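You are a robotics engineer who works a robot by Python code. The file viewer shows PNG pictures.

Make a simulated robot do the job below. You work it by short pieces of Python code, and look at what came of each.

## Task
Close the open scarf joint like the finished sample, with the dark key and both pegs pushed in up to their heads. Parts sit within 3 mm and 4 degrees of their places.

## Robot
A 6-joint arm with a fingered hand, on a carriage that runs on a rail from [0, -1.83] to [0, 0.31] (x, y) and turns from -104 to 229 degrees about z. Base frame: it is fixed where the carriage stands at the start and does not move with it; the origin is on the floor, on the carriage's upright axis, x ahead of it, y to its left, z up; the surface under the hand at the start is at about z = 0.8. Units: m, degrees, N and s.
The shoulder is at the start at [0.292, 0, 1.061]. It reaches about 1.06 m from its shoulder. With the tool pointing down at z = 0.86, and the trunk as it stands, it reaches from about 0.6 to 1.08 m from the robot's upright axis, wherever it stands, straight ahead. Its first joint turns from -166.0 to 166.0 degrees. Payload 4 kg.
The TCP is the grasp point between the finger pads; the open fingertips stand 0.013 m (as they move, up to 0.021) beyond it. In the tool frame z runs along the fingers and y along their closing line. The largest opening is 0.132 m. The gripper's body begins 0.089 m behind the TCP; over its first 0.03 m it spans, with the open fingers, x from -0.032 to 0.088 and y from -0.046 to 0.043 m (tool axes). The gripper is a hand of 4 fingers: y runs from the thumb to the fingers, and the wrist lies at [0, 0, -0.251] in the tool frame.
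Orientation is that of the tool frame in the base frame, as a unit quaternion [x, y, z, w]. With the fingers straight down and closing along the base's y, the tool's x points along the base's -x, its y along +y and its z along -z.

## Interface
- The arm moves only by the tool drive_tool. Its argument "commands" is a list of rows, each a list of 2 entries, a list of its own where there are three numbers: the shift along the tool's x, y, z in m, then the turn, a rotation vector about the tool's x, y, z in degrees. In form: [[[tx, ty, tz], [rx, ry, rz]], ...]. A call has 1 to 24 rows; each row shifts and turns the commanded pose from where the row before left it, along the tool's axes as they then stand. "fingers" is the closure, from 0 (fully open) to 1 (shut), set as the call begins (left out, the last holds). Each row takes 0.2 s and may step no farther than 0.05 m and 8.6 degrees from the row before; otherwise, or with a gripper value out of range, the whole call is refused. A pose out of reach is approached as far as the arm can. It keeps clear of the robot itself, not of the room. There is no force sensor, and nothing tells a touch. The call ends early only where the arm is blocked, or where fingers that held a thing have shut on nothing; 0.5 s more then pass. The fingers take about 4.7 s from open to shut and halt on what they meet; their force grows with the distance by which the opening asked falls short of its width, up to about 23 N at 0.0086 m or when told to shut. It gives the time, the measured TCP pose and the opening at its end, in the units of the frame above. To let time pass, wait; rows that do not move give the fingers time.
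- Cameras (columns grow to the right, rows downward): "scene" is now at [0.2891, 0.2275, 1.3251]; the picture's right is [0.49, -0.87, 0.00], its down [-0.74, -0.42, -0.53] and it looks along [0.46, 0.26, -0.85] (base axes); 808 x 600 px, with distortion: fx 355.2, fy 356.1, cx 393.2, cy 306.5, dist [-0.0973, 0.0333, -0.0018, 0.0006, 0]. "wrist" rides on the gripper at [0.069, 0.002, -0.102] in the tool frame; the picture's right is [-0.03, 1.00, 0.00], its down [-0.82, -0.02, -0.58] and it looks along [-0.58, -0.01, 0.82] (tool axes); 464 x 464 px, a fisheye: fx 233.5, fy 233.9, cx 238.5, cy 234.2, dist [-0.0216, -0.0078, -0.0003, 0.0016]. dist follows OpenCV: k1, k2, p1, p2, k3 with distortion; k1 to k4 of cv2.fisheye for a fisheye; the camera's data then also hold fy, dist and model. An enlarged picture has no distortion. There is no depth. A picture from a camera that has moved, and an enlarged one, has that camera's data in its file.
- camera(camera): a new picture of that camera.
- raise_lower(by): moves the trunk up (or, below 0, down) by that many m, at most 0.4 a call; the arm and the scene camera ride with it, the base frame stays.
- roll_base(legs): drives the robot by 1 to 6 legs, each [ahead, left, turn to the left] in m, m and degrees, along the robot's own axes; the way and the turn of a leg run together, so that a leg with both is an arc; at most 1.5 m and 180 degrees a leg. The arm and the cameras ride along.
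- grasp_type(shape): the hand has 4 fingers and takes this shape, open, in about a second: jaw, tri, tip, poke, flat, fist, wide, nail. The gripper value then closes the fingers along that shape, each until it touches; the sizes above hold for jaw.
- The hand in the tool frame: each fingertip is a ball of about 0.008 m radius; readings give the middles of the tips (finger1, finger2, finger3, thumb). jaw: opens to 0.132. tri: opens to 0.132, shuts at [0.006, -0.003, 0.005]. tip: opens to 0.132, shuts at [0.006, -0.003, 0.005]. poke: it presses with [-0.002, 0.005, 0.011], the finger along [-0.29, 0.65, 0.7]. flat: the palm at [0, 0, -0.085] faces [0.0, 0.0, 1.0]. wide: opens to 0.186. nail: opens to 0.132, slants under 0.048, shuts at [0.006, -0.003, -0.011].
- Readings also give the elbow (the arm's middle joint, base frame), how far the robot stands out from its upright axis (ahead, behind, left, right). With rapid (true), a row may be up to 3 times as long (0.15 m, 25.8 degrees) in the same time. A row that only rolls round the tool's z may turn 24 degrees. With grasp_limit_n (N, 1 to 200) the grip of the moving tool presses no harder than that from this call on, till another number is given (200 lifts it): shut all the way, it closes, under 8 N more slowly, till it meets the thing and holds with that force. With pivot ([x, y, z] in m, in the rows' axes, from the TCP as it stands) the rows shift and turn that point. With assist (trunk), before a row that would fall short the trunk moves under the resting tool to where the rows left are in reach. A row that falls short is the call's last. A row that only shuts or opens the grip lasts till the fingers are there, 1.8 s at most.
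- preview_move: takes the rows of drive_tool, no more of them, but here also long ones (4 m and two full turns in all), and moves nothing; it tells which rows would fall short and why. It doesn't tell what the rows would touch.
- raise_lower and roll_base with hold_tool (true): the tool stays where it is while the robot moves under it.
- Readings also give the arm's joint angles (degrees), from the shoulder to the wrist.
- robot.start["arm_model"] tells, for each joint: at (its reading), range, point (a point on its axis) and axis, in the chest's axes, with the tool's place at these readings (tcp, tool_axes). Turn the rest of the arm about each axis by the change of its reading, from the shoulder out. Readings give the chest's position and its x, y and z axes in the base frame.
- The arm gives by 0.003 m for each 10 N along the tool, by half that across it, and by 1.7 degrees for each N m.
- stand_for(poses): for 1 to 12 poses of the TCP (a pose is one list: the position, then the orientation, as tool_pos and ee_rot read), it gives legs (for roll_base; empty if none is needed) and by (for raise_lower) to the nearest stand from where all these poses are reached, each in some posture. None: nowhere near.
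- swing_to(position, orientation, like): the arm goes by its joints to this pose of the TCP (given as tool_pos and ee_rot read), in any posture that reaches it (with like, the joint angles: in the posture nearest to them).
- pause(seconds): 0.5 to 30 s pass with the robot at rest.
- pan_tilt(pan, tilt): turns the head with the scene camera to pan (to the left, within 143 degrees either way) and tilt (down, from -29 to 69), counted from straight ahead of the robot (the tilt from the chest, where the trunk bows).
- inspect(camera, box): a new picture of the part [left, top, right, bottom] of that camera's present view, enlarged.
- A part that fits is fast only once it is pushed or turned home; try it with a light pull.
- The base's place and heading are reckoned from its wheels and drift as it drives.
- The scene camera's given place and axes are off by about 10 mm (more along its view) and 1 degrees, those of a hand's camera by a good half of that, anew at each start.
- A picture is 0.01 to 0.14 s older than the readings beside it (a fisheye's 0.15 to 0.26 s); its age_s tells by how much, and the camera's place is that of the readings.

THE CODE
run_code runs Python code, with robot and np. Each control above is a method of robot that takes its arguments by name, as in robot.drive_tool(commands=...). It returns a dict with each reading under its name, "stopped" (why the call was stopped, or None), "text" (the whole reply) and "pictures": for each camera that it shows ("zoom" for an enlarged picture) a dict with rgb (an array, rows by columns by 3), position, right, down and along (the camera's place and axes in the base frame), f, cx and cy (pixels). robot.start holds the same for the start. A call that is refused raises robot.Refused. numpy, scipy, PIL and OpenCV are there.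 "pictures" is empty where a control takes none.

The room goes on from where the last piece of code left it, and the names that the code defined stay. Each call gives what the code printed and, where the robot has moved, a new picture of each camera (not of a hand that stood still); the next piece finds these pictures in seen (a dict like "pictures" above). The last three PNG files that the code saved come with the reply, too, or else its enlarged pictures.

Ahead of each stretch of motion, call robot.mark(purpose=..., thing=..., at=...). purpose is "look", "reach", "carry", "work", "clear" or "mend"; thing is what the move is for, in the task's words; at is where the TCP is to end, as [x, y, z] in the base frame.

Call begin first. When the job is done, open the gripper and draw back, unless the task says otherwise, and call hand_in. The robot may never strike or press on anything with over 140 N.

Request:
begin()

```text
The code runs in /workdir/runs/start0.
t: 0.0
tool_pos: [0.5739, 0.0519, 1.1404]
ee_rot: [-0.001, 1.0, 0.0, 0.0]
gripper_width: 0.1319
shape: jaw
fingertips: [[0.0187, 0.0739, 0.0054], [-0.0178, 0.0743, 0.0053], [-0.018, -0.0742, 0.0054], [0.0181, -0.0744, 0.0052]]
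joint angles: [-10.5, -16.5, 0.0, 125.9, 0.0, 70.7, -79.5]
elbow: [0.2096, -0.0152, 1.4774]
trunk travel left (down, up): [-0.377, 0.252]
robot x, y, heading: [-0.0004, -0.0007, -0.1]
stands out: [0.622, 0.3, 0.54, 2.06]
chest position: [0.2918, -0.0004, 1.0612]
chest axes: [[1.0, 0.0, 0.0], [0.0, 1.0, 0.0], [0.0, 0.0, 1.0]]
head pan, tilt: [29.3, 58.3]
at 0 s; pictures: scene, wrist
```

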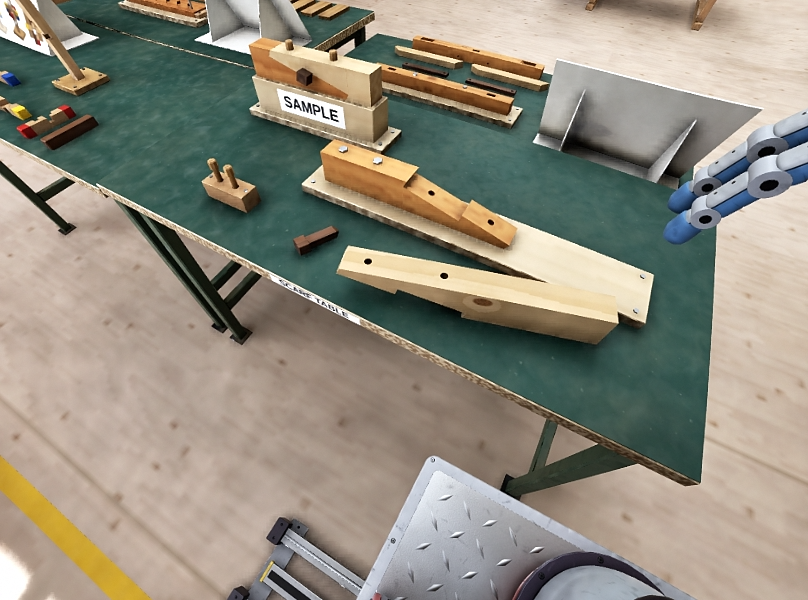

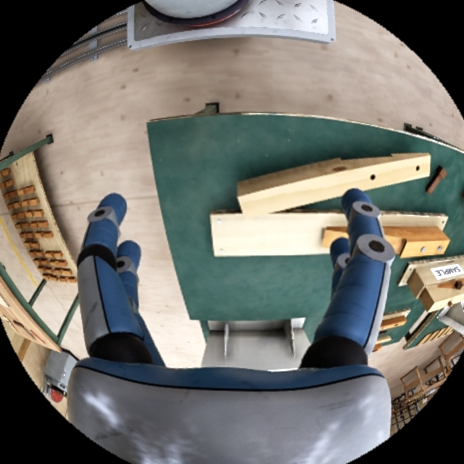

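```python
import numpy as np, cv2
from PIL import Image
print(robot.start.keys())
print(robot.start['arm_model'])
for k,v in robot.start['pictures'].items():
    print(k,{a:b for a,b in v.items() if a!='rgb'})
Z={}
def zoom(name,box,cam='scene'):
    r=robot.inspect(camera=cam,box=box)
    p=r['pictures']['zoom']; Z[name]=p
    Image.fromarray(p['rgb']).save(name+'.png')
    print(name,p['rgb'].shape,{a:b for a,b in p.items() if a!='rgb'})
    return p
zoom('sample',[240,20,410,160])
zoom('fixed',[295,120,535,280])
zoom('loose',[325,210,665,380])
```

```text
dict_keys(['stopped', 'text', 't', 'tool_pos', 'ee_rot', 'gripper_width', 'shape', 'fingertips', 'joint angles', 'elbow', 'trunk travel left (down, up)', 'robot x, y, heading', 'stands out', 'chest position', 'chest axes', 'head pan, tilt', 'pictures', 'arm_model'])
{'at': [-10.55, -16.55, 0.0, 125.85, 0.0, 70.7, -79.45], 'range': [[-164.0, 164.0], [-84.0, 118.0], [0.0, 0.0], [2.0, 147.0], [-164.0, 164.0], [-115.0, 115.0], [-172.0, 172.0]], 'point': [[0.0, 0.0, -0.1625], [0.0, 0.0, 0.0], [-0.0356, -0.0066, 0.1219], [-0.081, -0.0151, 0.4178], [0.0437, 0.0081, 0.4159], [0.2809, 0.0523, 0.3313], [0.2809, 0.0523, 0.2613]], 'axis': [[0.0, 0.0, -1.0], [-0.183, 0.9831, 0.0], [0.0, 0.0, 0.0], [-0.183, 0.9831, 0.0], [0.9278, 0.1727, -0.3306], [-0.183, 0.9831, -0.0001], [-0.0001, -0.0001, -1.0]], 'slides': [False, False, False, False, False, False, False], 'tcp': [0.2809, 0.0523, 0.08], 'tool_axes': [[-1.0, 0.0, 0.0001], [0.0, 1.0, -0.0001], [-0.0001, -0.0001, -1.0]]}
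scene {'position': array([0.2891, 0.2275, 1.3251]), 'right': array([ 0.4894, -0.8721,  0.    ]), 'down': array([-0.7416, -0.4162, -0.5262]), 'along': array([ 0.4589,  0.2575, -0.8504]), 'f': 355.2, 'cx': 393.2, 'cy': 306.5, 'fy': 356.1, 'dist': array([-0.0973,  0.0333, -0.0018,  0.0006,  0.    ]), 'model': 'radial', 'age_s': 0.035}
wrist {'position': array([0.5047, 0.0543, 1.2433]), 'right': array([ 2.500e-02,  9.997e-01, -2.000e-04]), 'down': array([ 0.8158, -0.0203,  0.578 ]), 'along': array([ 0.5778, -0.0146, -0.816 ]), 'f': 233.5, 'cx': 238.5, 'cy': 234.2, 'fy': 233.9, 'dist': array([-0.0216, -0.0078, -0.0003,  0.0016]), 'model': 'fisheye', 'age_s': 0.218}
sample (603, 808, 3) {'position': array([0.2891, 0.2275, 1.3251]), 'right': array([ 0.4894, -0.8721,  0.    ]), 'down': array([-0.7416, -0.4162, -0.5262]), 'along': array([ 0.4589,  0.2575, -0.8504]), 'f': 1381.2, 'cx': 687.0, 'cy': 1179.0, 'age_s': 0.035}
fixed (603, 808, 3) {'position': array([0.2891, 0.2275, 1.3251]), 'right': array([ 0.4894, -0.8721,  0.    ]), 'down': array([-0.7416, -0.4162, -0.5262]), 'along': array([ 0.4589,  0.2575, -0.8504]), 'f': 1156.2, 'cx': 329.6, 'cy': 657.7, 'age_s': 0.035}
loose (603, 808, 3) {'position': array([0.2891, 0.2275, 1.3251]), 'right': array([ 0.4894, -0.8721,  0.    ]), 'down': array([-0.7416, -0.4162, -0.5262]), 'along': array([ 0.4589,  0.2575, -0.8504]), 'f': 807.8, 'cx': 156.6, 'cy': 327.6, 'age_s': 0.035}
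at 0 s; pictures: sample.png, fixed.png, loose.png
```

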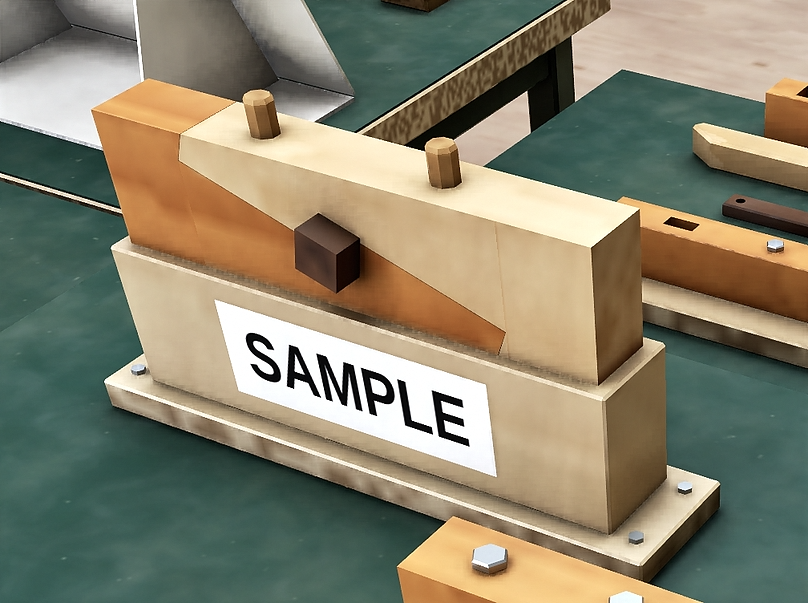

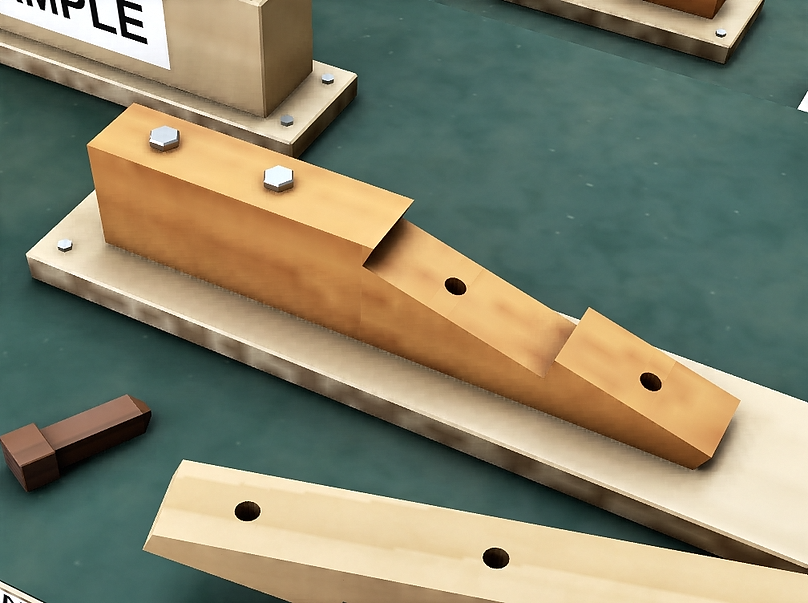

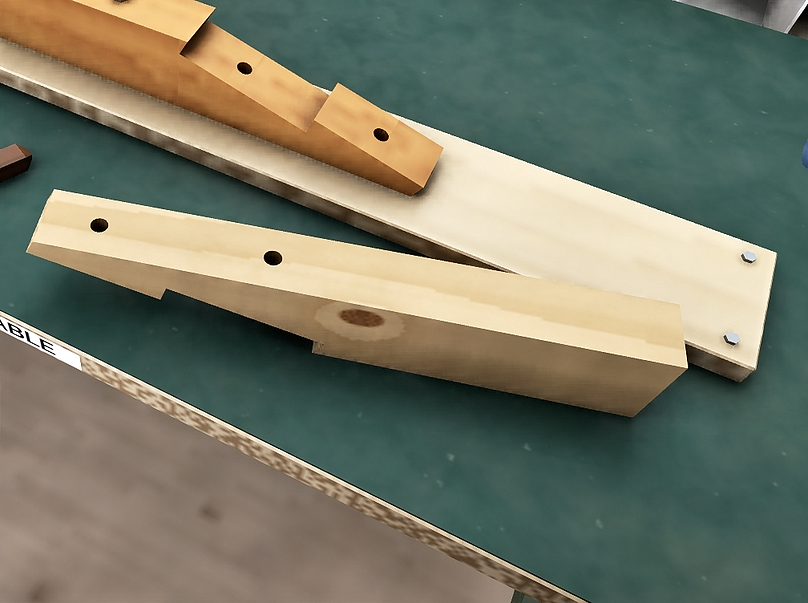

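```python
zoom('key',[280,210,350,270])
zoom('pegs',[185,145,275,220])
zoom('w1',[200,130,464,300],'wrist')
```

```text
key (603, 808, 3) {'position': array([0.2891, 0.2275, 1.3251]), 'right': array([ 0.4894, -0.8721,  0.    ]), 'down': array([-0.7416, -0.4162, -0.5262]), 'along': array([ 0.4589,  0.2575, -0.8504]), 'f': 3494.0, 'cx': 1182.5, 'cy': 961.2, 'age_s': 0.035}
pegs (603, 808, 3) {'position': array([0.2891, 0.2275, 1.3251]), 'right': array([ 0.4894, -0.8721,  0.    ]), 'down': array([-0.7416, -0.4162, -0.5262]), 'along': array([ 0.4589,  0.2575, -0.8504]), 'f': 2647.2, 'cx': 1664.7, 'cy': 1255.0, 'age_s': 0.035}
w1 (464, 464, 3) {'position': array([0.5047, 0.0543, 1.2433]), 'right': array([ 2.500e-02,  9.997e-01, -2.000e-04]), 'down': array([ 0.8158, -0.0203,  0.578 ]), 'along': array([ 0.5778, -0.0146, -0.816 ]), 'f': 235.2, 'cx': 42.1, 'cy': 273.3, 'age_s': 0.218}
at 0 s; pictures: key.png, pegs.png, w1.png
```

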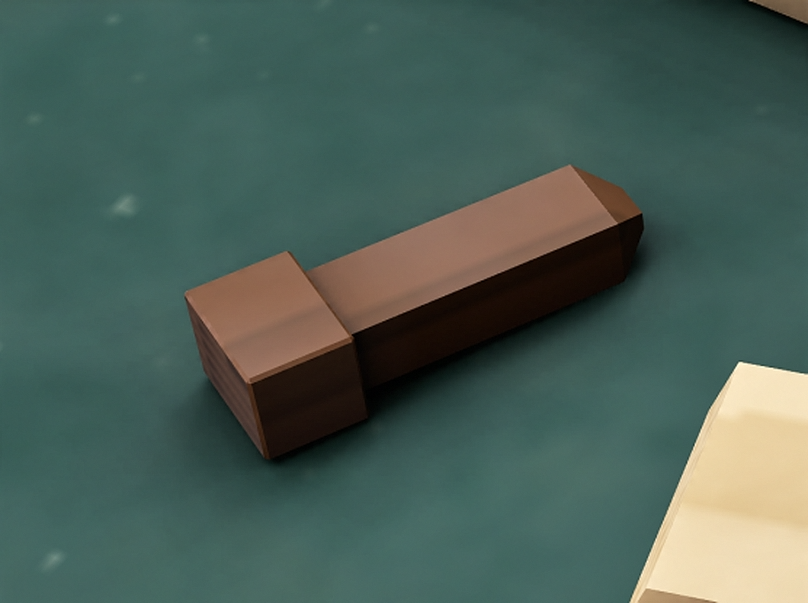

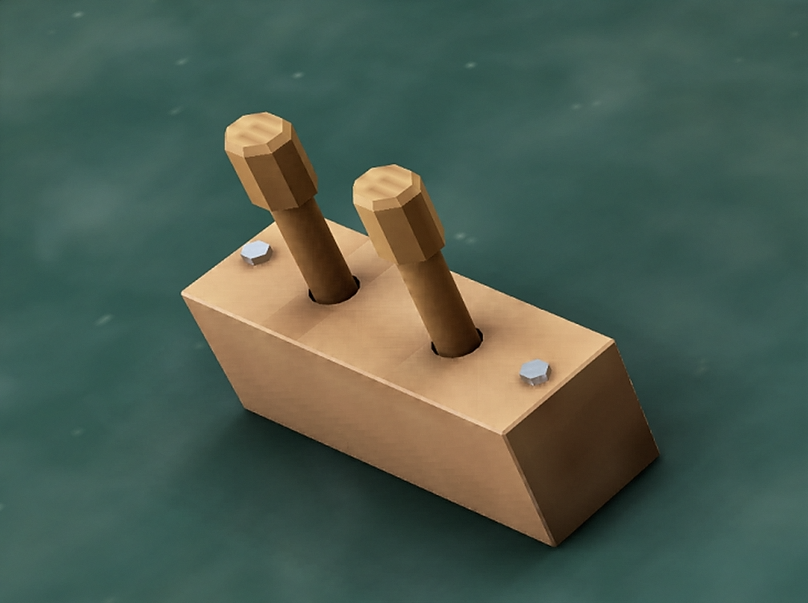

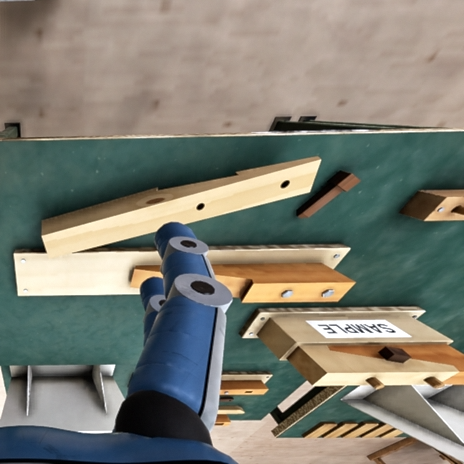

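```python
zoom('f1',[385,155,475,235])
zoom('f2',[445,185,535,260])
zoom('s1',[262,35,352,105])
```

```text
f1 (603, 808, 3) {'position': array([0.2891, 0.2275, 1.3251]), 'right': array([ 0.4894, -0.8721,  0.    ]), 'down': array([-0.7416, -0.4162, -0.5262]), 'along': array([ 0.4589,  0.2575, -0.8504]), 'f': 2593.2, 'cx': 130.0, 'cy': 1124.5, 'age_s': 0.035}
f2 (603, 808, 3) {'position': array([0.2891, 0.2275, 1.3251]), 'right': array([ 0.4894, -0.8721,  0.    ]), 'down': array([-0.7416, -0.4162, -0.5262]), 'along': array([ 0.4589,  0.2575, -0.8504]), 'f': 2765.6, 'cx': -363.5, 'cy': 964.5, 'age_s': 0.035}
s1 (603, 808, 3) {'position': array([0.2891, 0.2275, 1.3251]), 'right': array([ 0.4894, -0.8721,  0.    ]), 'down': array([-0.7416, -0.4162, -0.5262]), 'along': array([ 0.4589,  0.2575, -0.8504]), 'f': 2703.6, 'cx': 1094.1, 'cy': 2174.8, 'age_s': 0.035}
at 0 s; pictures: f1.png, f2.png, s1.png
```

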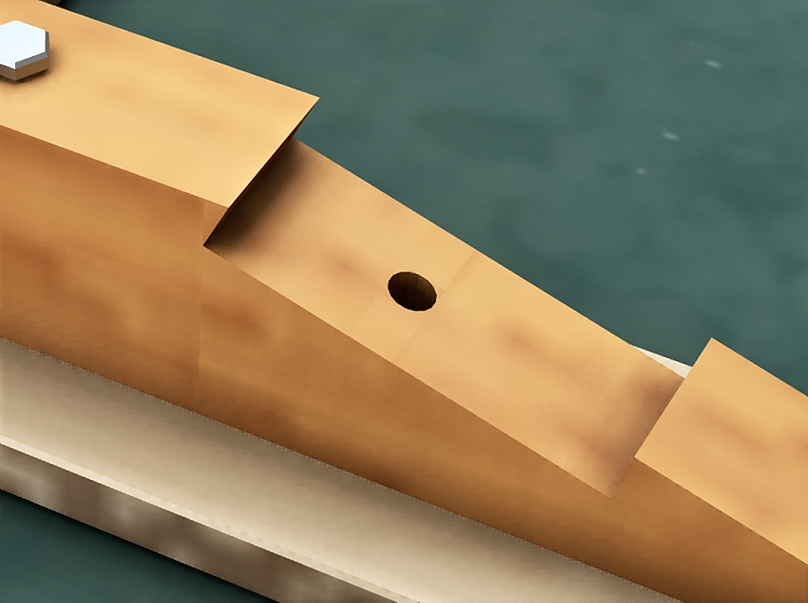

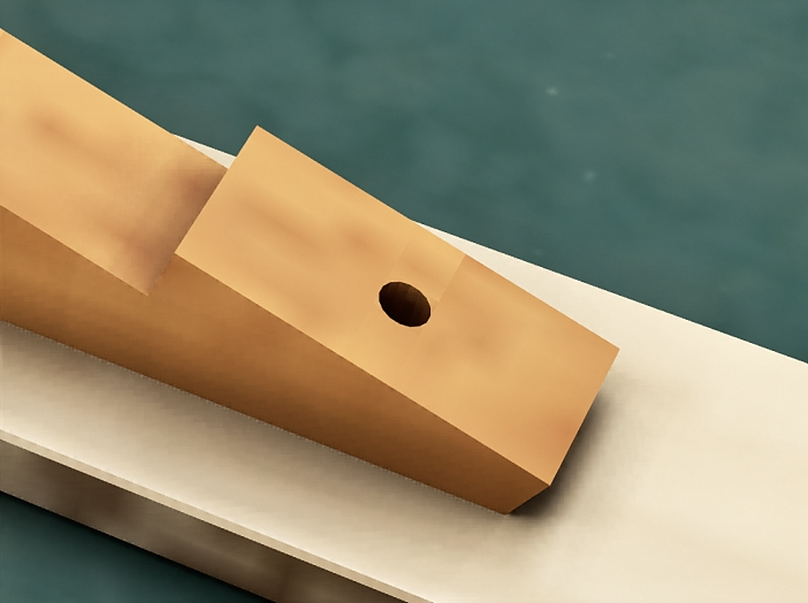

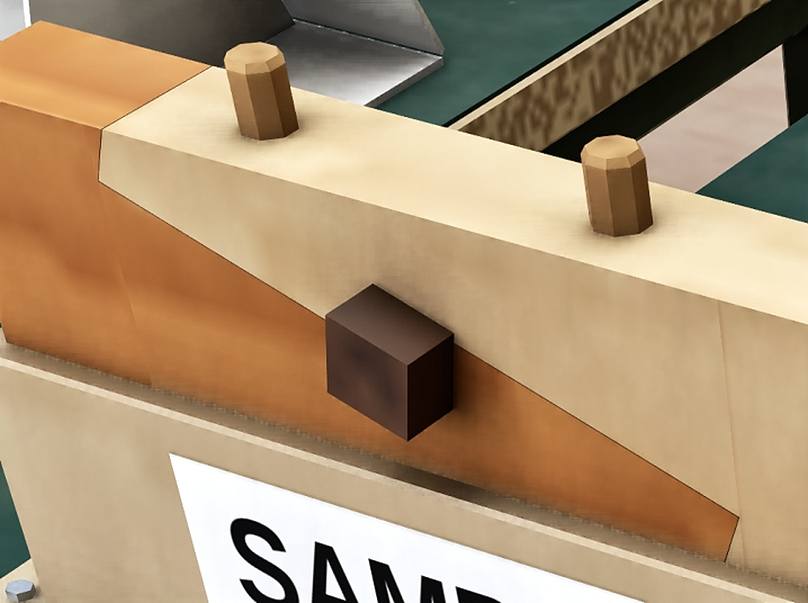

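```python
zoom('l1',[328,232,428,307])
zoom('l2',[420,260,520,335])
zoom('l3',[565,262,665,350])
```

```text
l1 (603, 808, 3) {'position': array([0.2891, 0.2275, 1.3251]), 'right': array([ 0.4894, -0.8721,  0.    ]), 'down': array([-0.7416, -0.4162, -0.5262]), 'along': array([ 0.4589,  0.2575, -0.8504]), 'f': 2843.7, 'cx': 526.7, 'cy': 598.4, 'age_s': 0.035}
l2 (603, 808, 3) {'position': array([0.2891, 0.2275, 1.3251]), 'right': array([ 0.4894, -0.8721,  0.    ]), 'down': array([-0.7416, -0.4162, -0.5262]), 'along': array([ 0.4589,  0.2575, -0.8504]), 'f': 2823.8, 'cx': -213.0, 'cy': 372.9, 'age_s': 0.035}
l3 (603, 808, 3) {'position': array([0.2891, 0.2275, 1.3251]), 'right': array([ 0.4894, -0.8721,  0.    ]), 'down': array([-0.7416, -0.4162, -0.5262]), 'along': array([ 0.4589,  0.2575, -0.8504]), 'f': 2319.2, 'cx': -1101.6, 'cy': 301.6, 'age_s': 0.035}
at 0 s; pictures: l1.png, l2.png, l3.png
```

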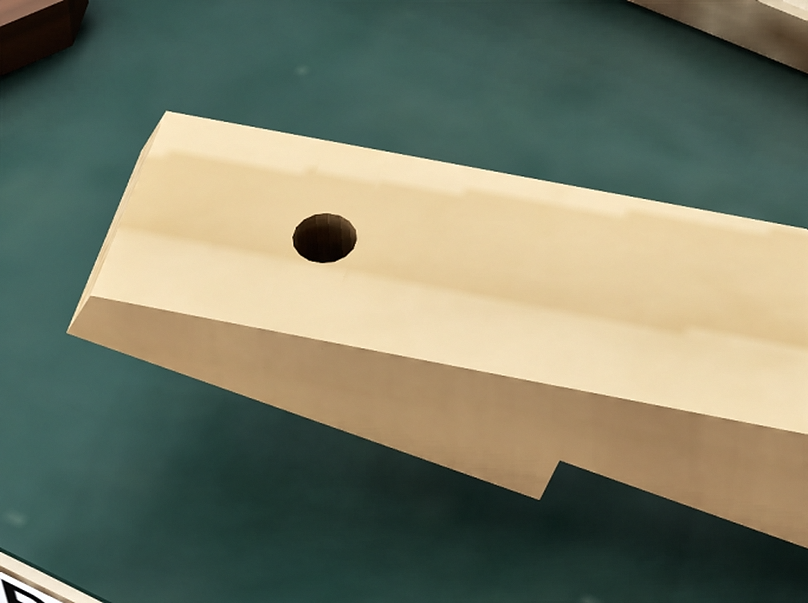

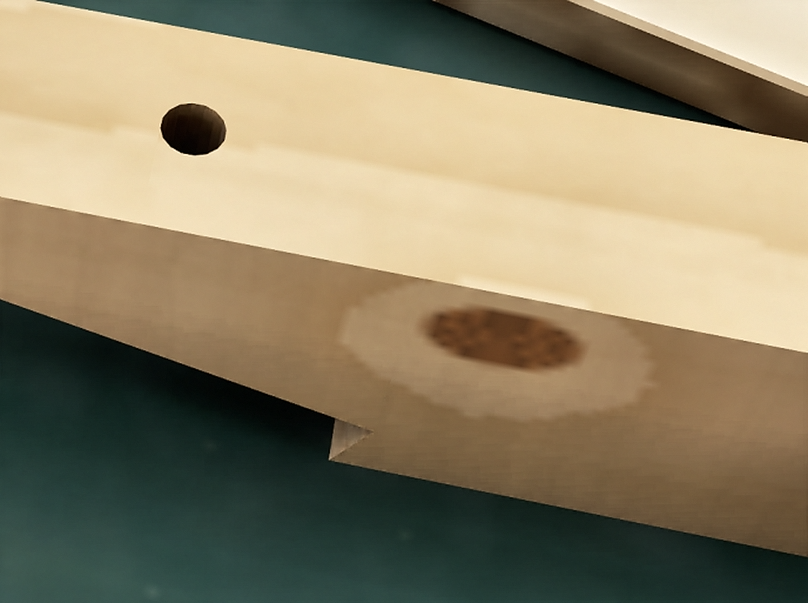

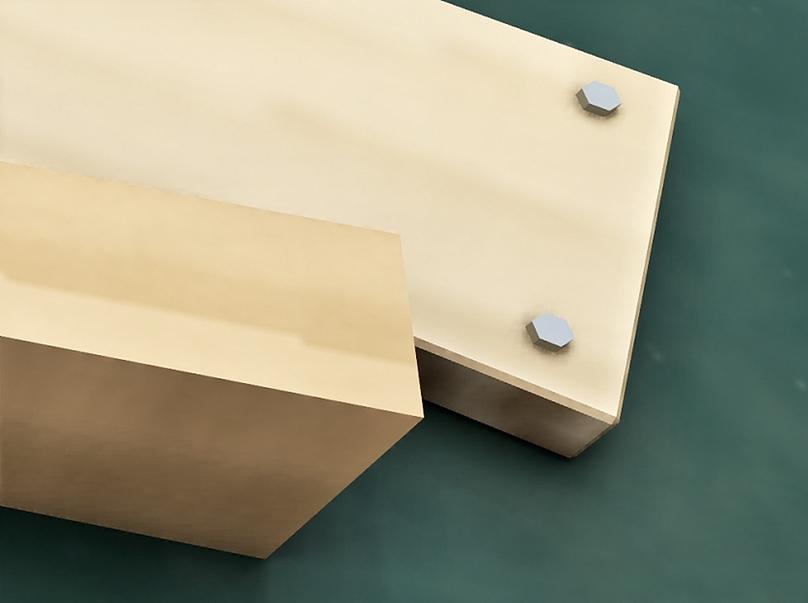

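```python
zoom('w2',[200,165,300,265],'wrist')
zoom('w3',[330,130,455,215],'wrist')
zoom('w4',[380,195,460,275],'wrist')
```

```text
w2 (464, 464, 3) {'position': array([0.5047, 0.0543, 1.2433]), 'right': array([ 2.500e-02,  9.997e-01, -2.000e-04]), 'down': array([ 0.8158, -0.0203,  0.578 ]), 'along': array([ 0.5778, -0.0146, -0.816 ]), 'f': 1029.3, 'cx': 176.6, 'cy': 323.2, 'age_s': 0.218}
w3 (464, 464, 3) {'position': array([0.5047, 0.0543, 1.2433]), 'right': array([ 2.500e-02,  9.997e-01, -2.000e-04]), 'down': array([ 0.8158, -0.0203,  0.578 ]), 'along': array([ 0.5778, -0.0146, -0.816 ]), 'f': 385.7, 'cx': -160.7, 'cy': 398.6, 'age_s': 0.218}
w4 (464, 464, 3) {'position': array([0.5047, 0.0543, 1.2433]), 'right': array([ 2.500e-02,  9.997e-01, -2.000e-04]), 'down': array([ 0.8158, -0.0203,  0.578 ]), 'along': array([ 0.5778, -0.0146, -0.816 ]), 'f': 577.4, 'cx': -405.3, 'cy': 228.5, 'age_s': 0.218}
at 0 s; pictures: w2.png, w3.png, w4.png
```

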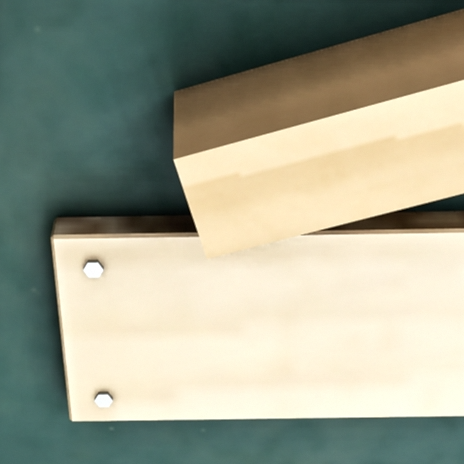

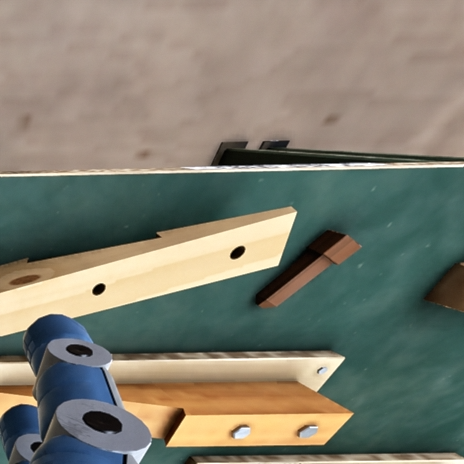

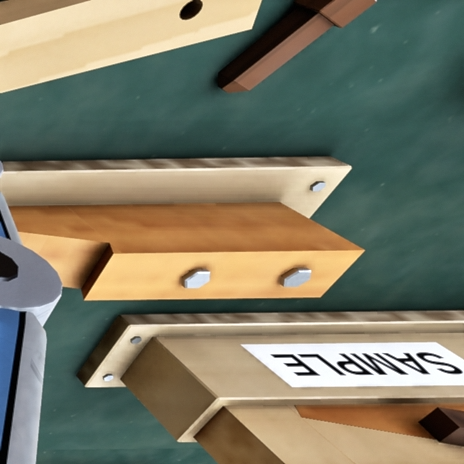

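```python
np.set_printoptions(precision=4,suppress=True,linewidth=150)
from scipy.spatial.transform import Rotation as R
from scipy.optimize import least_squares
def cam_dir(p,uv):
    u,v=uv
    fy=p.get('fy',p['f'])
    if 'dist' in p:
        K=np.array([[p['f'],0,p['cx']],[0,fy,p['cy']],[0,0,1]])
        pt=np.array([[[u,v]]],float)
        if p['model']=='fisheye': n=cv2.fisheye.undistortPoints(pt,K,np.array(p['dist'],float))[0,0]
        else: n=cv2.undistortPoints(pt,K,np.array(p['dist'],float))[0,0]
    else: n=[(u-p['cx'])/p['f'],(v-p['cy'])/fy]
    d=np.array([n[0],n[1],1.]); return d/np.linalg.norm(d)
def camR(p): return np.array([p['right'],p['down'],p['along']]).T
def ray(p,uv): return np.array(p['position']),camR(p)@cam_dir(p,uv)
def onz(p,uv,z):
    o,d=ray(p,uv); return o+d*(z-o[2])/d[2]
def tri(rs):
    A=np.zeros((3,3));b=np.zeros(3)
    for o,d in rs:
        M=np.eye(3)-np.outer(d,d);A+=M;b+=M@o
    x=np.linalg.solve(A,b)
    return x,[round(float(np.linalg.norm(np.cross(x-o,d))),4) for o,d in rs]
obs={
'boltNR':[('l3',(552,330)),('w2',(93,270))],
'boltFR':[('l3',(600,96)),('w2',(103,400))],
'Lend_tn':[('l3',(423,417)),('w2',(174,159))],
'Lend_tf':[('l3',(399,234)),('w2',(207,260))],
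'Lend_bn':[('l3',(266,558)),('w2',(175,92))],
'Lh1':[('l1',(324.5,238)),('w3',(237.5,252.5))],
'Lh2':[('l2',(193.5,129)),('w3',(98.5,289))],
'Ltip_tn':[('l1',(91,296)),('w3',(297,211))],
'Ltip_tf':[('l1',(166,111)),('w3',(279,265))],
'Fb1':[('fixed',(164,134)),('w4',(298,279))],
'Fb2':[('fixed',(278,175)),('w4',(198,280))],
'Fend_tn':[('fixed',(87,146)),('w4',(365,250))],
'Fend_tf':[('fixed',(134,103)),('w4',(321,297))],
'Flip_n':[('f1',(228,208)),('w4',(115,253))],
'Flip_f':[('f1',(319,98)),('w4',(85,300))],
}
for k,o in obs.items():
    print(k,*tri([ray(Z[n],uv) for n,uv in o]))
```

```text
boltNR [0.7817 0.0027 0.8   ] [0.0031, 0.0031]
boltFR [0.8672 0.0031 0.8012] [0.0018, 0.0018]
Lend_tn [0.6969 0.0461 0.848 ] [0.0032, 0.0032]
Lend_tf [0.7481 0.0601 0.8472] [0.0026, 0.0026]
Lend_bn [0.698  0.0456 0.7719] [0.0042, 0.0042]
Lh1 [0.6224 0.4671 0.8241] [0.0021, 0.0021]
Lh2 [0.656 0.332 0.83 ] [0.0019, 0.0019]
Ltip_tn [0.5839 0.5047 0.8226] [0.0022, 0.0022]
Ltip_tf [0.6367 0.519  0.8239] [0.002, 0.002]
Fb1 [0.8549 0.6734 0.848 ] [0.0007, 0.0007]
Fb2 [0.8522 0.5822 0.85  ] [0.0005, 0.0005]
Fend_tn [0.8278 0.7191 0.8409] [0.0015, 0.0015]
Fend_tf [0.8818 0.7172 0.8424] [0.0013, 0.0013]
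Flip_n [0.8204 0.4947 0.8486] [0.0008, 0.0008]
Flip_f [0.875  0.4943 0.8485] [0.0007, 0.0007]
at 0 s; pictures: none, as the robot has not moved
```

```python
for k,n,uv,z in [('Lend_bn','l3',(266,558),.8),('Lheel','l2',(329,460),.8),('key head b','key',(268,460),.8),('key head b2','key',(368,415),.8),('keytip','key',(625,280),.8),
 ('pegblock1','pegs',(555,546),.8),('pegblock2','pegs',(660,453),.8),('pegblock3','pegs',(245,407),.8),('board','l3',(571,458),.8),('board','fixed',(31,278),.8)]:
    print(k,onz(Z[n],uv,z))
zoom('h1',[650,110,808,260])
zoom('wh1',[60,170,180,310],'wrist')
zoom('wh2',[300,170,420,310],'wrist')
```

```text
Lend_bn [0.6737 0.0525 0.8   ]
Lheel [0.6102 0.2743 0.8   ]
key head b [0.5853 0.5971 0.8   ]
key head b2 [0.6041 0.587  0.8   ]
keytip [0.658 0.563 0.8  ]
pegblock1 [0.6239 0.7712 0.8   ]
pegblock2 [0.6674 0.7705 0.8   ]
pegblock3 [0.6233 0.8887 0.8   ]
board [ 0.7407 -0.0093  0.8   ]
board [0.7355 0.7075 0.8   ]
h1 (603, 808, 3) {'position': array([0.2891, 0.2275, 1.3251]), 'right': array([ 0.4894, -0.8721,  0.    ]), 'down': array([-0.7416, -0.4162, -0.5262]), 'along': array([ 0.4589,  0.2575, -0.8504]), 'f': 1329.4, 'cx': -865.0, 'cy': 783.0, 'age_s': 0.035}
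wh1 (464, 464, 3) {'position': array([0.5047, 0.0543, 1.2433]), 'right': array([ 0.025 ,  0.9997, -0.0002]), 'down': array([ 0.8158, -0.0203,  0.578 ]), 'along': array([ 0.5778, -0.0146, -0.816 ]), 'f': 573.7, 'cx': 604.0, 'cy': 210.8, 'age_s': 0.218}
wh2 (464, 464, 3) {'position': array([0.5047, 0.0543, 1.2433]), 'right': array([ 0.025 ,  0.9997, -0.0002]), 'down': array([ 0.8158, -0.0203,  0.578 ]), 'along': array([ 0.5778, -0.0146, -0.816 ]), 'f': 567.2, 'cx': -148.5, 'cy': 210.7, 'age_s': 0.218}
at 0 s; pictures: h1.png, wh1.png, wh2.png
```

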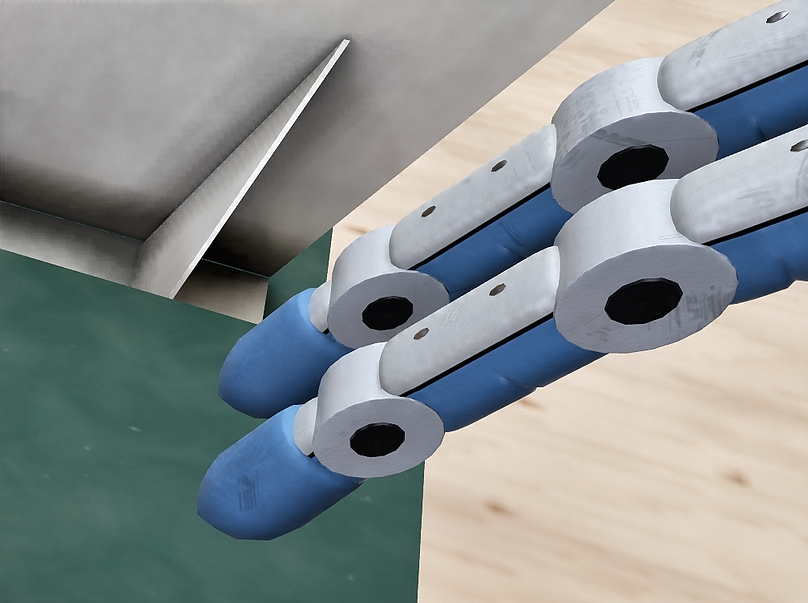

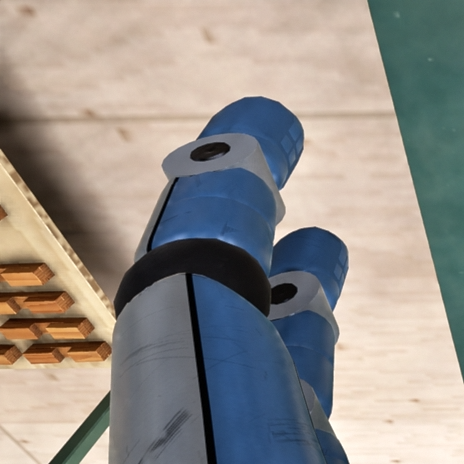

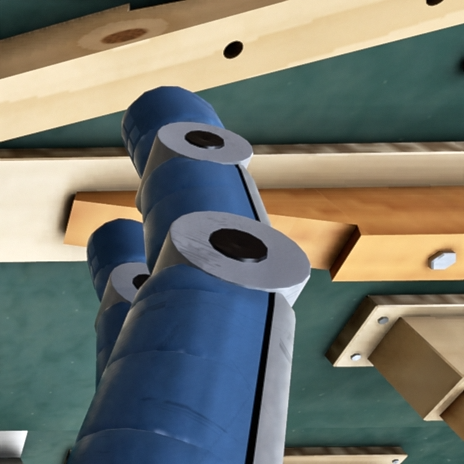

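```python
def proj(p,X):
    X=np.atleast_2d(X); c=(X-p['position'])@camR(p)
    fy=p.get('fy',p['f'])
    K=np.array([[p['f'],0,p['cx']],[0,fy,p['cy']],[0,0,1]])
    if 'dist' in p:
        if p['model']=='fisheye': return cv2.fisheye.projectPoints(c[None].astype(float),np.zeros(3),np.zeros(3),K,np.array(p['dist'],float))[0][0]
        return cv2.projectPoints(c.astype(float),np.zeros(3),np.zeros(3),K,np.array(p['dist'],float))[0][:,0]
    return np.c_[p['f']*c[:,0]/c[:,2]+p['cx'],fy*c[:,1]/c[:,2]+p['cy']]
st=robot.start
tips=R.from_quat(st['ee_rot']).apply(st['fingertips'])+st['tool_pos']
for n in ['h1','wh1','wh2']: print(n,proj(Z[n],tips))
R0=R.from_quat([0,1,0,0])
def Rdown(yaw): return R.from_euler('z',yaw,degrees=True)*R0
poses=[[0.655,0.24,0.83]+list(Rdown(106).as_quat()),[0.80,0.24,0.86]+list(Rdown(90).as_quat()),[0.60,0.60,0.815]+list(Rdown(-27).as_quat()),[0.645,0.85,0.90]+list(Rdown(90).as_quat()),[0.645,0.85,1.0]+list(Rdown(90).as_quat()),[0.8,0.45,1.0]+list(Rdown(90).as_quat())]
print(robot.stand_for(poses=poses)['text'])
print(st['tool_pos'],st['ee_rot'])
```

```text
h1 [[ 264.9879  499.8019]
 [ 280.4094  384.7372]
 [1193.9317  666.6673]
 [1245.9979  819.9054]]
wh1 [[962.3512  97.6066]
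 [913.3723 239.411 ]
 [299.2978 252.674 ]
 [239.7904 118.6108]]
wh2 [[ 205.7911   98.7891]
 [ 157.3671  238.9868]
 [-449.75    252.0996]
 [-508.5831  119.5553]]
legs: [[0.0001, 0.2998, 0.0], [0.0, 0.0, 15.0]]
by: 0.0
[0.5739, 0.0519, 1.1404] [-0.001, 1.0, 0.0, 0.0]
at 0 s; pictures: scene, wrist
```

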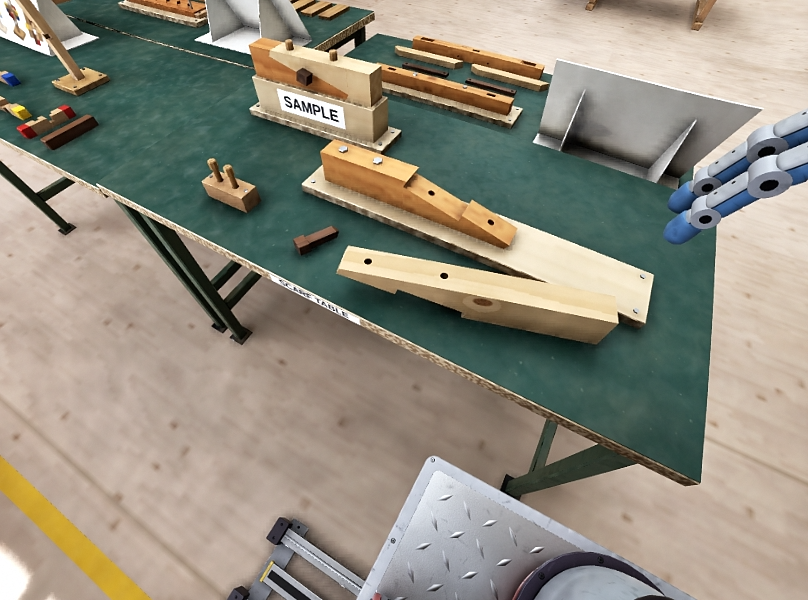

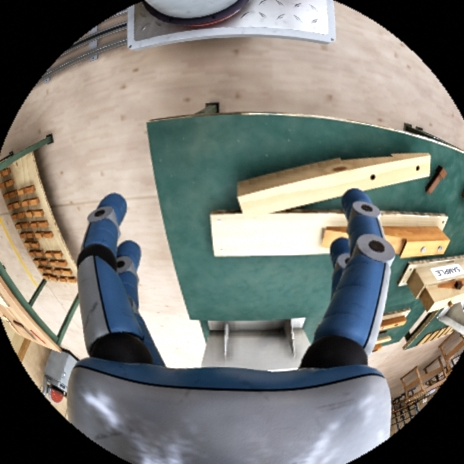

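```python
AM=robot.start['arm_model']
def fk(q,full=False):
    Rt=R.identity();t=np.zeros(3);pts=[]
    for i in range(7):
        a=np.array(AM['axis'][i]);p=np.array(AM['point'][i])
        pts.append(Rt.apply(p)+t)
        if np.linalg.norm(a)<.5: continue
        r=R.from_rotvec(a/np.linalg.norm(a)*np.radians(q[i]-AM['at'][i]))
        t=Rt.apply(p-r.apply(p))+t;Rt=Rt*r
    P=Rt.apply(AM['tcp'])+t;Q=Rt*R.from_matrix(np.array(AM['tool_axes']).T)
    return (P,Q,np.array(pts)) if full else (P,Q)
def ik(P,Q,chest,q0=None):
    q0=np.array(AM['at'] if q0 is None else q0,float);idx=[0,1,3,4,5,6]
    lo=np.array(AM['range'])[idx,0];hi=np.array(AM['range'])[idx,1]
    def f(x):
        q=q0.copy();q[idx]=x;p,r=fk(q)
        return np.r_[(p+chest-P)*10,(r*Q.inv()).as_rotvec()]
    s=least_squares(f,np.clip(q0[idx],lo+1,hi-1),bounds=(lo,hi));q=q0.copy();q[idx]=s.x
    return np.round(q,1),round(float(np.linalg.norm(s.fun)),4)
for by in [0.2,0.3]:
    ch=np.array([0.292,by,1.061]);print(by)
    for p in poses: print(p[:3],*ik(np.array(p[:3]),R.from_quat(p[3:]),ch))
    for tilt in [30,45,60,90]:
        Q=R.from_euler('y',-tilt,degrees=True)*Rdown(0)
        print('keyins',tilt,*ik(np.array([0.72,0.385,0.855]),R.from_euler('x',11,degrees=True)*Q,ch))
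        print('keypick',tilt,*ik(np.array([0.60,0.60,0.815]),R.from_euler('z',-27,degrees=True)*Q,ch))
```

```text
0.2
[0.655, 0.24, 0.83] [  -9.1   24.7    0.   138.7  -14.6   15.8 -172. ] 0.0739
[0.8, 0.24, 0.86] [  -5.2   32.5    0.   112.7   -2.5   34.8 -172. ] 0.028
[0.6, 0.6, 0.815] [-52.4  37.    0.  113.9   0.   29.1 -10.6] 0.0
[0.645, 0.85, 0.9] [ -61.5   56.9    0.    55.7    0.    67.4 -118.5] 0.0
[0.645, 0.85, 1.0] [ -61.5   53.1    0.    48.     0.    79.  -118.5] 0.0
[0.8, 0.45, 1.0] [ -26.2   27.     0.    95.7    0.    57.3 -153.8] 0.0
keyins 30 [-25.4  25.1   0.  142.7  11.1 -19.8 -73.1] 0.0
keypick 30 [-66.8  40.3   0.  115.2 -52.   39.2  49.2] 0.0
keyins 45 [-31.9  29.4   0.  147.   25.2 -40.  -78.6] 0.0663
keypick 45 [-72.7  45.6   0.  113.3 -62.3  51.9  63.2] 0.0
keyins 60 [-42.5  39.7   0.  147.   42.8 -63.5 -76.7] 0.1635
keypick 60 [-77.1  52.5   0.  110.1 -67.3  65.6  71.4] 0.0
keyins 90 [ -46.3   65.     0.   143.7   50.  -109.4  -57.4] 0.0
keypick 90 [-80.7  68.9   0.  100.1 -72.6  93.3  79.5] 0.0
0.3
[0.655, 0.24, 0.83] [   5.2   24.4    0.   140.4  -28.7   12.6 -172. ] 0.1294
[0.8, 0.24, 0.86] [   3.8   32.3    0.   113.4  -10.6   33.4 -172. ] 0.1165
[0.6, 0.6, 0.815] [-44.3  31.5   0.  127.1   0.   21.4 -18.8] 0.0
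[0.645, 0.85, 0.9] [ -57.3   44.2    0.    81.3    0.    54.5 -122.7] 0.0
[0.645, 0.85, 1.0] [ -57.3   38.3    0.    75.9    0.    65.8 -122.7] 0.0
[0.8, 0.45, 1.0] [ -16.5   22.6    0.   102.8    0.    54.5 -163.5] 0.0
keyins 30 [ -8.2  23.5   0.  147.  -14.3 -22.1 -64.1] 0.0078
keypick 30 [-61.2  34.7   0.  130.8 -68.   32.6  62.4] 0.0
keyins 45 [-11.6  24.5   0.  147.    1.7 -25.1 -75.4] 0.2396
keypick 45 [-68.6  40.6   0.  129.7 -75.2  46.7  76.8] 0.0
keyins 60 [-28.7  32.3   0.  147.   45.6 -46.9 -91.6] 0.4388
keypick 60 [-74.1  48.5   0.  126.8 -76.3  61.   84.7] 0.0
keyins 90 [ -35.    68.4    0.   147.    50.  -115.   -52.6] 0.169
keypick 90 [-78.5  66.6   0.  116.8 -74.5  89.1  93.3] 0.0
at 0 s; pictures: none, as the robot has not moved
```

```python
PR={} # name:(value,prior mean,sigma)
P={}
def par(n,v,s): P[n]=v;PR[n]=(v,s)
for i in range(3):
    par('sc_t%d'%i,0,[.008,.008,.015][i]);par('sc_r%d'%i,0,np.radians(.8))
    par('wc_t%d'%i,0,[.005,.005,.008][i]);par('wc_r%d'%i,0,np.radians(.5))
par('zt',.8,.01)
for n,v in dict(Fx=.8,Fy=.38,Fa=0,tb=.018,W=.05,H=.07,s1=.095,s2=.105,h2=.055,s3=-.01,h3=.026,s4=-.012,h4=.04,sh=.06,LF=.3,LL=.33,Lx=.61,Ly=.37,La=.28,
   bx0=-.055,bx1=.055,by0=-.38,by1=.33,bo=.015).items(): par(n,v,1)
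def frame(x,y,z,a): return (R.from_euler('z',a).as_matrix(),np.array([x,y,z]))
def prof(P):
    H=P['H']
    F=dict(endb=(P['LF'],0),end=(P['LF'],H),lip=(P['s1'],H),root=(P['s2'],P['h2']),stb=(P['s3'],P['h3']),stt=(P['s4'],P['h4']),tip=(-P['s2'],H-P['h2']),toe=(-P['s1'],0))
    L=dict(endb=(-P['LL'],0),end=(-P['LL'],H),toe=(P['s1'],H),tip=(P['s2'],P['h2']),stt=(-P['s4'],H-P['h4']),stb=(-P['s3'],H-P['h3']),root=(-P['s2'],H-P['h2']),lip=(-P['s1'],0))
    return F,L
def localpts(P):
    F,L=prof(P);W=P['W'];H=P['H'];f={};l={}
    for d,o in((F,f),(L,l)):
        for k,(s,h) in d.items():
            o[k+'_n']=np.array([-W/2,s,h]);o[k+'_f']=np.array([W/2,s,h])
    sh=P['sh']
    def interp(a,b,s): return a[1]+(b[1]-a[1])*(s-a[0])/(b[0]-a[0])
    f['h1']=np.array([0,sh,interp(F['root'],F['stb'],sh)]);f['h2']=np.array([0,-sh,interp(F['stt'],F['tip'],-sh)])
    l['h1']=np.array([0,sh,H]);l['h2']=np.array([0,-sh,H])
    return f,l
FREE=[]
def free(n,x):
    FREE.append(n)
    for i in range(3): par('%s.%d'%(n,i),x[i],1)
def worldpts(P):
    f,l=localpts(P);o={}
    Rf,tf=frame(P['Fx'],P['Fy'],P['zt']+P['tb'],P['Fa']);Rl,tl=frame(P['Lx'],P['Ly'],P['zt'],P['La'])
    for a,x in(('n',P['bx0']),('f',P['bx1'])):
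        for b,y in(('r',P['by0']),('l',P['by1'])):
            f['B'+a+b]=np.array([x,y,0]);f['Bb'+a+b]=np.array([x,y,-P['tb']])
            f['bolt'+a+b]=np.array([x+(P['bo'] if a=='n' else -P['bo']),y+(P['bo'] if b=='r' else -P['bo']),P['bh']])
    for k,v in f.items(): o['F'+k]=Rf@v+tf
    for k,v in l.items(): o['L'+k]=Rl@v+tl
    for n in FREE: o[n]=np.array([P['%s.%d'%(n,i)] for i in range(3)])
    return o
par('bh',.004,.002)
def iswrist(p): return p.get('cam')=='wrist'
for n,p in Z.items(): p['cam']='wrist' if n[0]=='w' else 'scene'
def corr(p,P):
    c='wc' if iswrist(p) else 'sc'
    U,_,V=np.linalg.svd(camR(p));Rc=U@V
    t=np.array([P[c+'_t%d'%i] for i in range(3)]);r=np.array([P[c+'_r%d'%i] for i in range(3)])
    return Rc@cv2.Rodrigues(r)[0],p['position']+Rc@t
def cp(p,Pp=None):
    Rc,t=corr(p,P if Pp is None else Pp);q=dict(p);q.update(position=t,right=Rc[:,0],down=Rc[:,1],along=Rc[:,2]);return q
OBS=[]
def ob(pic,pt,uv,sig=1.2): OBS.append((pic,pt,cam_dir(Z[pic],uv),sig/Z[pic]['f'],uv))
for a in [('l3','Fboltnr',(552,330)),('w2','Fboltnr',(93,270)),('l3','Fboltfr',(600,96)),('w2','Fboltfr',(103,400)),
('l3','Lend_n',(423,417)),('w2','Lend_n',(174,159)),('l3','Lend_f',(399,234)),('w2','Lend_f',(207,260),3),('l3','Lendb_n',(266,558)),('w2','Lendb_n',(175,92)),
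('l1','Lh1',(324.5,238)),('w3','Lh1',(237.5,252.5)),('l2','Lh2',(193.5,129)),('w3','Lh2',(98.5,289)),('l1','Ltoe_n',(91,296)),('w3','Ltoe_n',(297,211)),('l1','Ltoe_f',(166,111)),('w3','Ltoe_f',(279,265)),
('l1','Ltip_n',(66,333)),('l1','Ltip_f',(141,152)),('l1','Lstt_n',(540,499)),('l1','Lstb_n',(560,460)),('l2','Lroot_n',(372,432)),('l2','Llip_n',(329,460)),
('fixed','Fend_n',(87,146)),('w4','Fend_n',(365,250)),('fixed','Fend_f',(134,103)),('w4','Fend_f',(321,297)),('fixed','Fendb_n',(106,242)),('w4','Fendb_n',(281,203)),
('f1','Flip_n',(228,208)),('w4','Flip_n',(115,253)),('f1','Flip_f',(319,98)),('w4','Flip_f',(85,300)),('f1','Froot_n',(203,245)),('f1','Fstb_n',(609,496)),('f1','Fstt_n',(635,457)),('f1','Fstt_f',(712,338)),('f1','Fh1',(412,291)),
('f2','Fstb_n',(147,295)),('f2','Fstt_n',(175,252)),('f2','Fstt_f',(257,125)),('f2','Fh2',(405,304)),('f2','Ftip_n',(550,486)),('f2','Ftip_f',(619,349)),('f2','Ftoe_n',(508,515)),
('fixed','Fboltnl',(65,244)),('w4','Fboltnl',(318,186)),('l3','FBnr',(617,421),3),('l3','FBfr',(679,87),3),('l3','FBbnr',(572,459),3),('fixed','FBnl',(26,256),2),('fixed','FBbnl',(31,278),2),
('w2','FBnr',(52,236),2),('w2','FBfr',(70,421),2),('w4','FBnl',(352,167),2)]: ob(*a)
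EXTRA=[]
def resid(Pp,detail=False):
    w=worldpts(Pp);cc={};out=[]
    for pic,pt,d,s,uv in OBS:
        if pic not in cc: cc[pic]=corr(Z[pic],Pp)
        Rc,t=cc[pic];c=(w[pt]-t)@Rc
        if 'dist' in Z[pic]: e=np.cross(c/np.linalg.norm(c),d)/s
        else: e=(c[:2]/c[2]-d[:2]/d[2])/s
        out.append(e)
        if detail and np.linalg.norm(e)>detail: print(pic,pt,e)
    for f in EXTRA: out.append(f(Pp,w))
    out.append([(Pp[n]-m)/s for n,(m,s) in PR.items()])
    return np.concatenate(out)
def solve(show=True):
    names=list(P)
    s=least_squares(lambda x:resid(dict(zip(names,x))),[P[n] for n in names],x_scale=.01,loss='soft_l1',f_scale=2)
    P.update(zip(names,s.x));sd=np.sqrt(np.diag(np.linalg.inv(s.jac.T@s.jac)))
    if show: print('cost',s.cost,len(s.fun));print('; '.join('%s %.4f±%.4f'%(n,P[n],e) for n,e in zip(names,sd)))
solve();_=resid(P,1.5)
```

```text
cost 17.72105099941173 150
sc_t0 0.0081±0.0068; sc_r0 0.0117±0.0027; wc_t0 0.0019±0.0047; wc_r0 0.0006±0.0036; sc_t1 -0.0013±0.0045; sc_r1 0.0030±0.0045; wc_t1 -0.0004±0.0045; wc_r1 0.0005±0.0047; sc_t2 0.0134±0.0090; sc_r2 0.0045±0.0063; wc_t2 -0.0116±0.0079; wc_r2 -0.0023±0.0062; zt 0.7919±0.0102; Fx 0.8180±0.0096; Fy 0.3636±0.0081; Fa -0.0039±0.0075; tb 0.0200±0.0009; W 0.0507±0.0012; H 0.0711±0.0017; s1 0.1053±0.0024; s2 0.1121±0.0026; h2 0.0570±0.0014; s3 -0.0075±0.0003; h3 0.0252±0.0007; s4 -0.0119±0.0003; h4 0.0408±0.0010; sh 0.0631±0.0015; LF 0.3049±0.0071; LL 0.3358±0.0078; Lx 0.6240±0.0069; Ly 0.3808±0.0080; La 0.2709±0.0075; bx0 -0.0614±0.0015; bx1 0.0609±0.0017; by0 -0.3752±0.0087; by1 0.3440±0.0081; bo 0.0189±0.0005; bh 0.0022±0.0006
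l3 FBfr [ 0.0717 -1.9351]
l3 FBbnr [-1.6701  0.4917]
w2 FBfr [0.9286 1.4187]
at 0 s; pictures: none, as the robot has not moved
```

```python
from scipy.spatial.transform import Slerp
def com(P):
    F,L=prof(P);v=np.array(list(L.values()));x,y=v.T;x1,y1=np.roll(v,-1,0).T;c=x*y1-x1*y;A=c.sum()/2
    return np.array([((x+x1)*c).sum(),((y+y1)*c).sum()])/(6*A),abs(A)
print(com(P))
last=robot.start
CMD=[np.array(last['tool_pos']),R0]
LOG=[]
def rows_for(poses):
    p,q=CMD;rows=[]
    for pp,qq in poses:
        rows.append([[float(a) for a in q.inv().apply(pp-p)],[float(a) for a in np.degrees((q.inv()*qq).as_rotvec())]]);p,q=pp,qq
    return rows
def show(r):
    print({k:r[k] for k in ['t','stopped','tool_pos','ee_rot','gripper_width','joint angles','chest position'] if k in r})
    print('meas-cmd mm',(np.array(r['tool_pos'])-CMD[0])*1e3,'deg',np.degrees((R.from_quat(r['ee_rot'])*CMD[1].inv()).as_rotvec()))
def run(poses,**kw):
    global last
    rows=rows_for(poses)
    r=robot.drive_tool(commands=rows,**kw);last=r
    CMD[:]=[np.array(poses[-1][0]),poses[-1][1]]
    LOG.append((CMD[0].copy(),CMD[1],{k:v for k,v in r.items() if k!='pictures'}));show(r)
    if r['stopped']: print(r['text'])
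    return r
def ease(n,e=1.):
    t=np.arange(1,n+1)/n;return e*(t*t*(3-2*t))+(1-e)*t
def path(pts,q1=None,step=.035,ang=7.5,n=None,start=None,e=.7,rspan=(0,1)):
    # bezier through control points pts (last = goal)
    p0,q0=CMD if start is None else start;q1=q0 if q1 is None else q1
    C=np.array([p0]+[np.array(p,float) for p in pts])
    def bez(t):
        c=C.copy()
        while len(c)>1: c=c[:-1]*(1-t)+c[1:]*t
        return c[0]
    tt=np.linspace(0,1,200);B=np.array([bez(t) for t in tt]);S=np.r_[0,np.cumsum(np.linalg.norm(np.diff(B,axis=0),axis=1))]
    A=np.degrees((q0.inv()*q1).magnitude())/(rspan[1]-rspan[0]);k=1+.5*e
    if n is None: n=max(1,int(np.ceil(max(S[-1]/step,A/ang)*k)))
    sl=Slerp([0,1],R.concatenate([q0,q1]))
    return [(bez(np.interp(u*S[-1],S,tt)) if S[-1]>1e-6 else C[-1],sl(float(np.clip((u-rspan[0])/(rspan[1]-rspan[0]),0,1)))) for u in ease(n,e)]
def graspL():
    Rl,tl=frame(P['Lx'],P['Ly'],P['zt'],P['La']);return Rl@np.array([0,com(P)[0][0],.05])+tl
G=graspL();print(G)
STATE={'0':robot.start}
robot.mark(purpose='reach',thing='loose half of the scarf joint',at=[float(a) for a in G])
r=run(path([[0.645,0.185,1.05]],Rdown(70),ang=8.3,e=.5));STATE['A']=r
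print(r['text'])
```

```text
(array([-0.1568,  0.0408]), np.float64(0.02372280345854084))
[0.6659 0.2298 0.8419]
{'t': 2.8, 'stopped': None, 'tool_pos': [0.6444, 0.1839, 1.0517], 'ee_rot': [-0.574, 0.819, -0.002, -0.002], 'gripper_width': 0.1319, 'joint angles': [-27.8, 3.6, 0.0, 120.9, -0.2, 55.7, -132.2], 'chest position': [0.2918, -0.0004, 1.0613]}
meas-cmd mm [-0.6 -1.1  1.7] deg [-0.3192  0.0563  0.0497]
t: 2.8
tool_pos: [0.6444, 0.1839, 1.0517]
ee_rot: [-0.574, 0.819, -0.002, -0.002]
gripper_width: 0.1319
shape: jaw
fingertips: [[0.0187, 0.0739, 0.0054], [-0.0178, 0.0743, 0.0053], [-0.018, -0.0742, 0.0054], [0.0181, -0.0744, 0.0052]]
joint angles: [-27.8, 3.6, 0.0, 120.9, -0.2, 55.7, -132.2]
elbow: [0.3509, 0.0315, 1.479]
joints allow a turn about the tool's z of: [300.0, -40.0]
trunk travel left (down, up): [-0.377, 0.252]
robot x, y, heading: [-0.0004, -0.0007, -0.1]
stands out: [0.732, 0.3, 0.54, 2.06]
chest position: [0.2918, -0.0004, 1.0613]
chest axes: [[1.0, 0.0, 0.0], [0.0, 1.0, 0.0], [0.0, 0.0, 1.0]]
head pan, tilt: [29.3, 58.3]
at 3 s; pictures: scene, wrist
```

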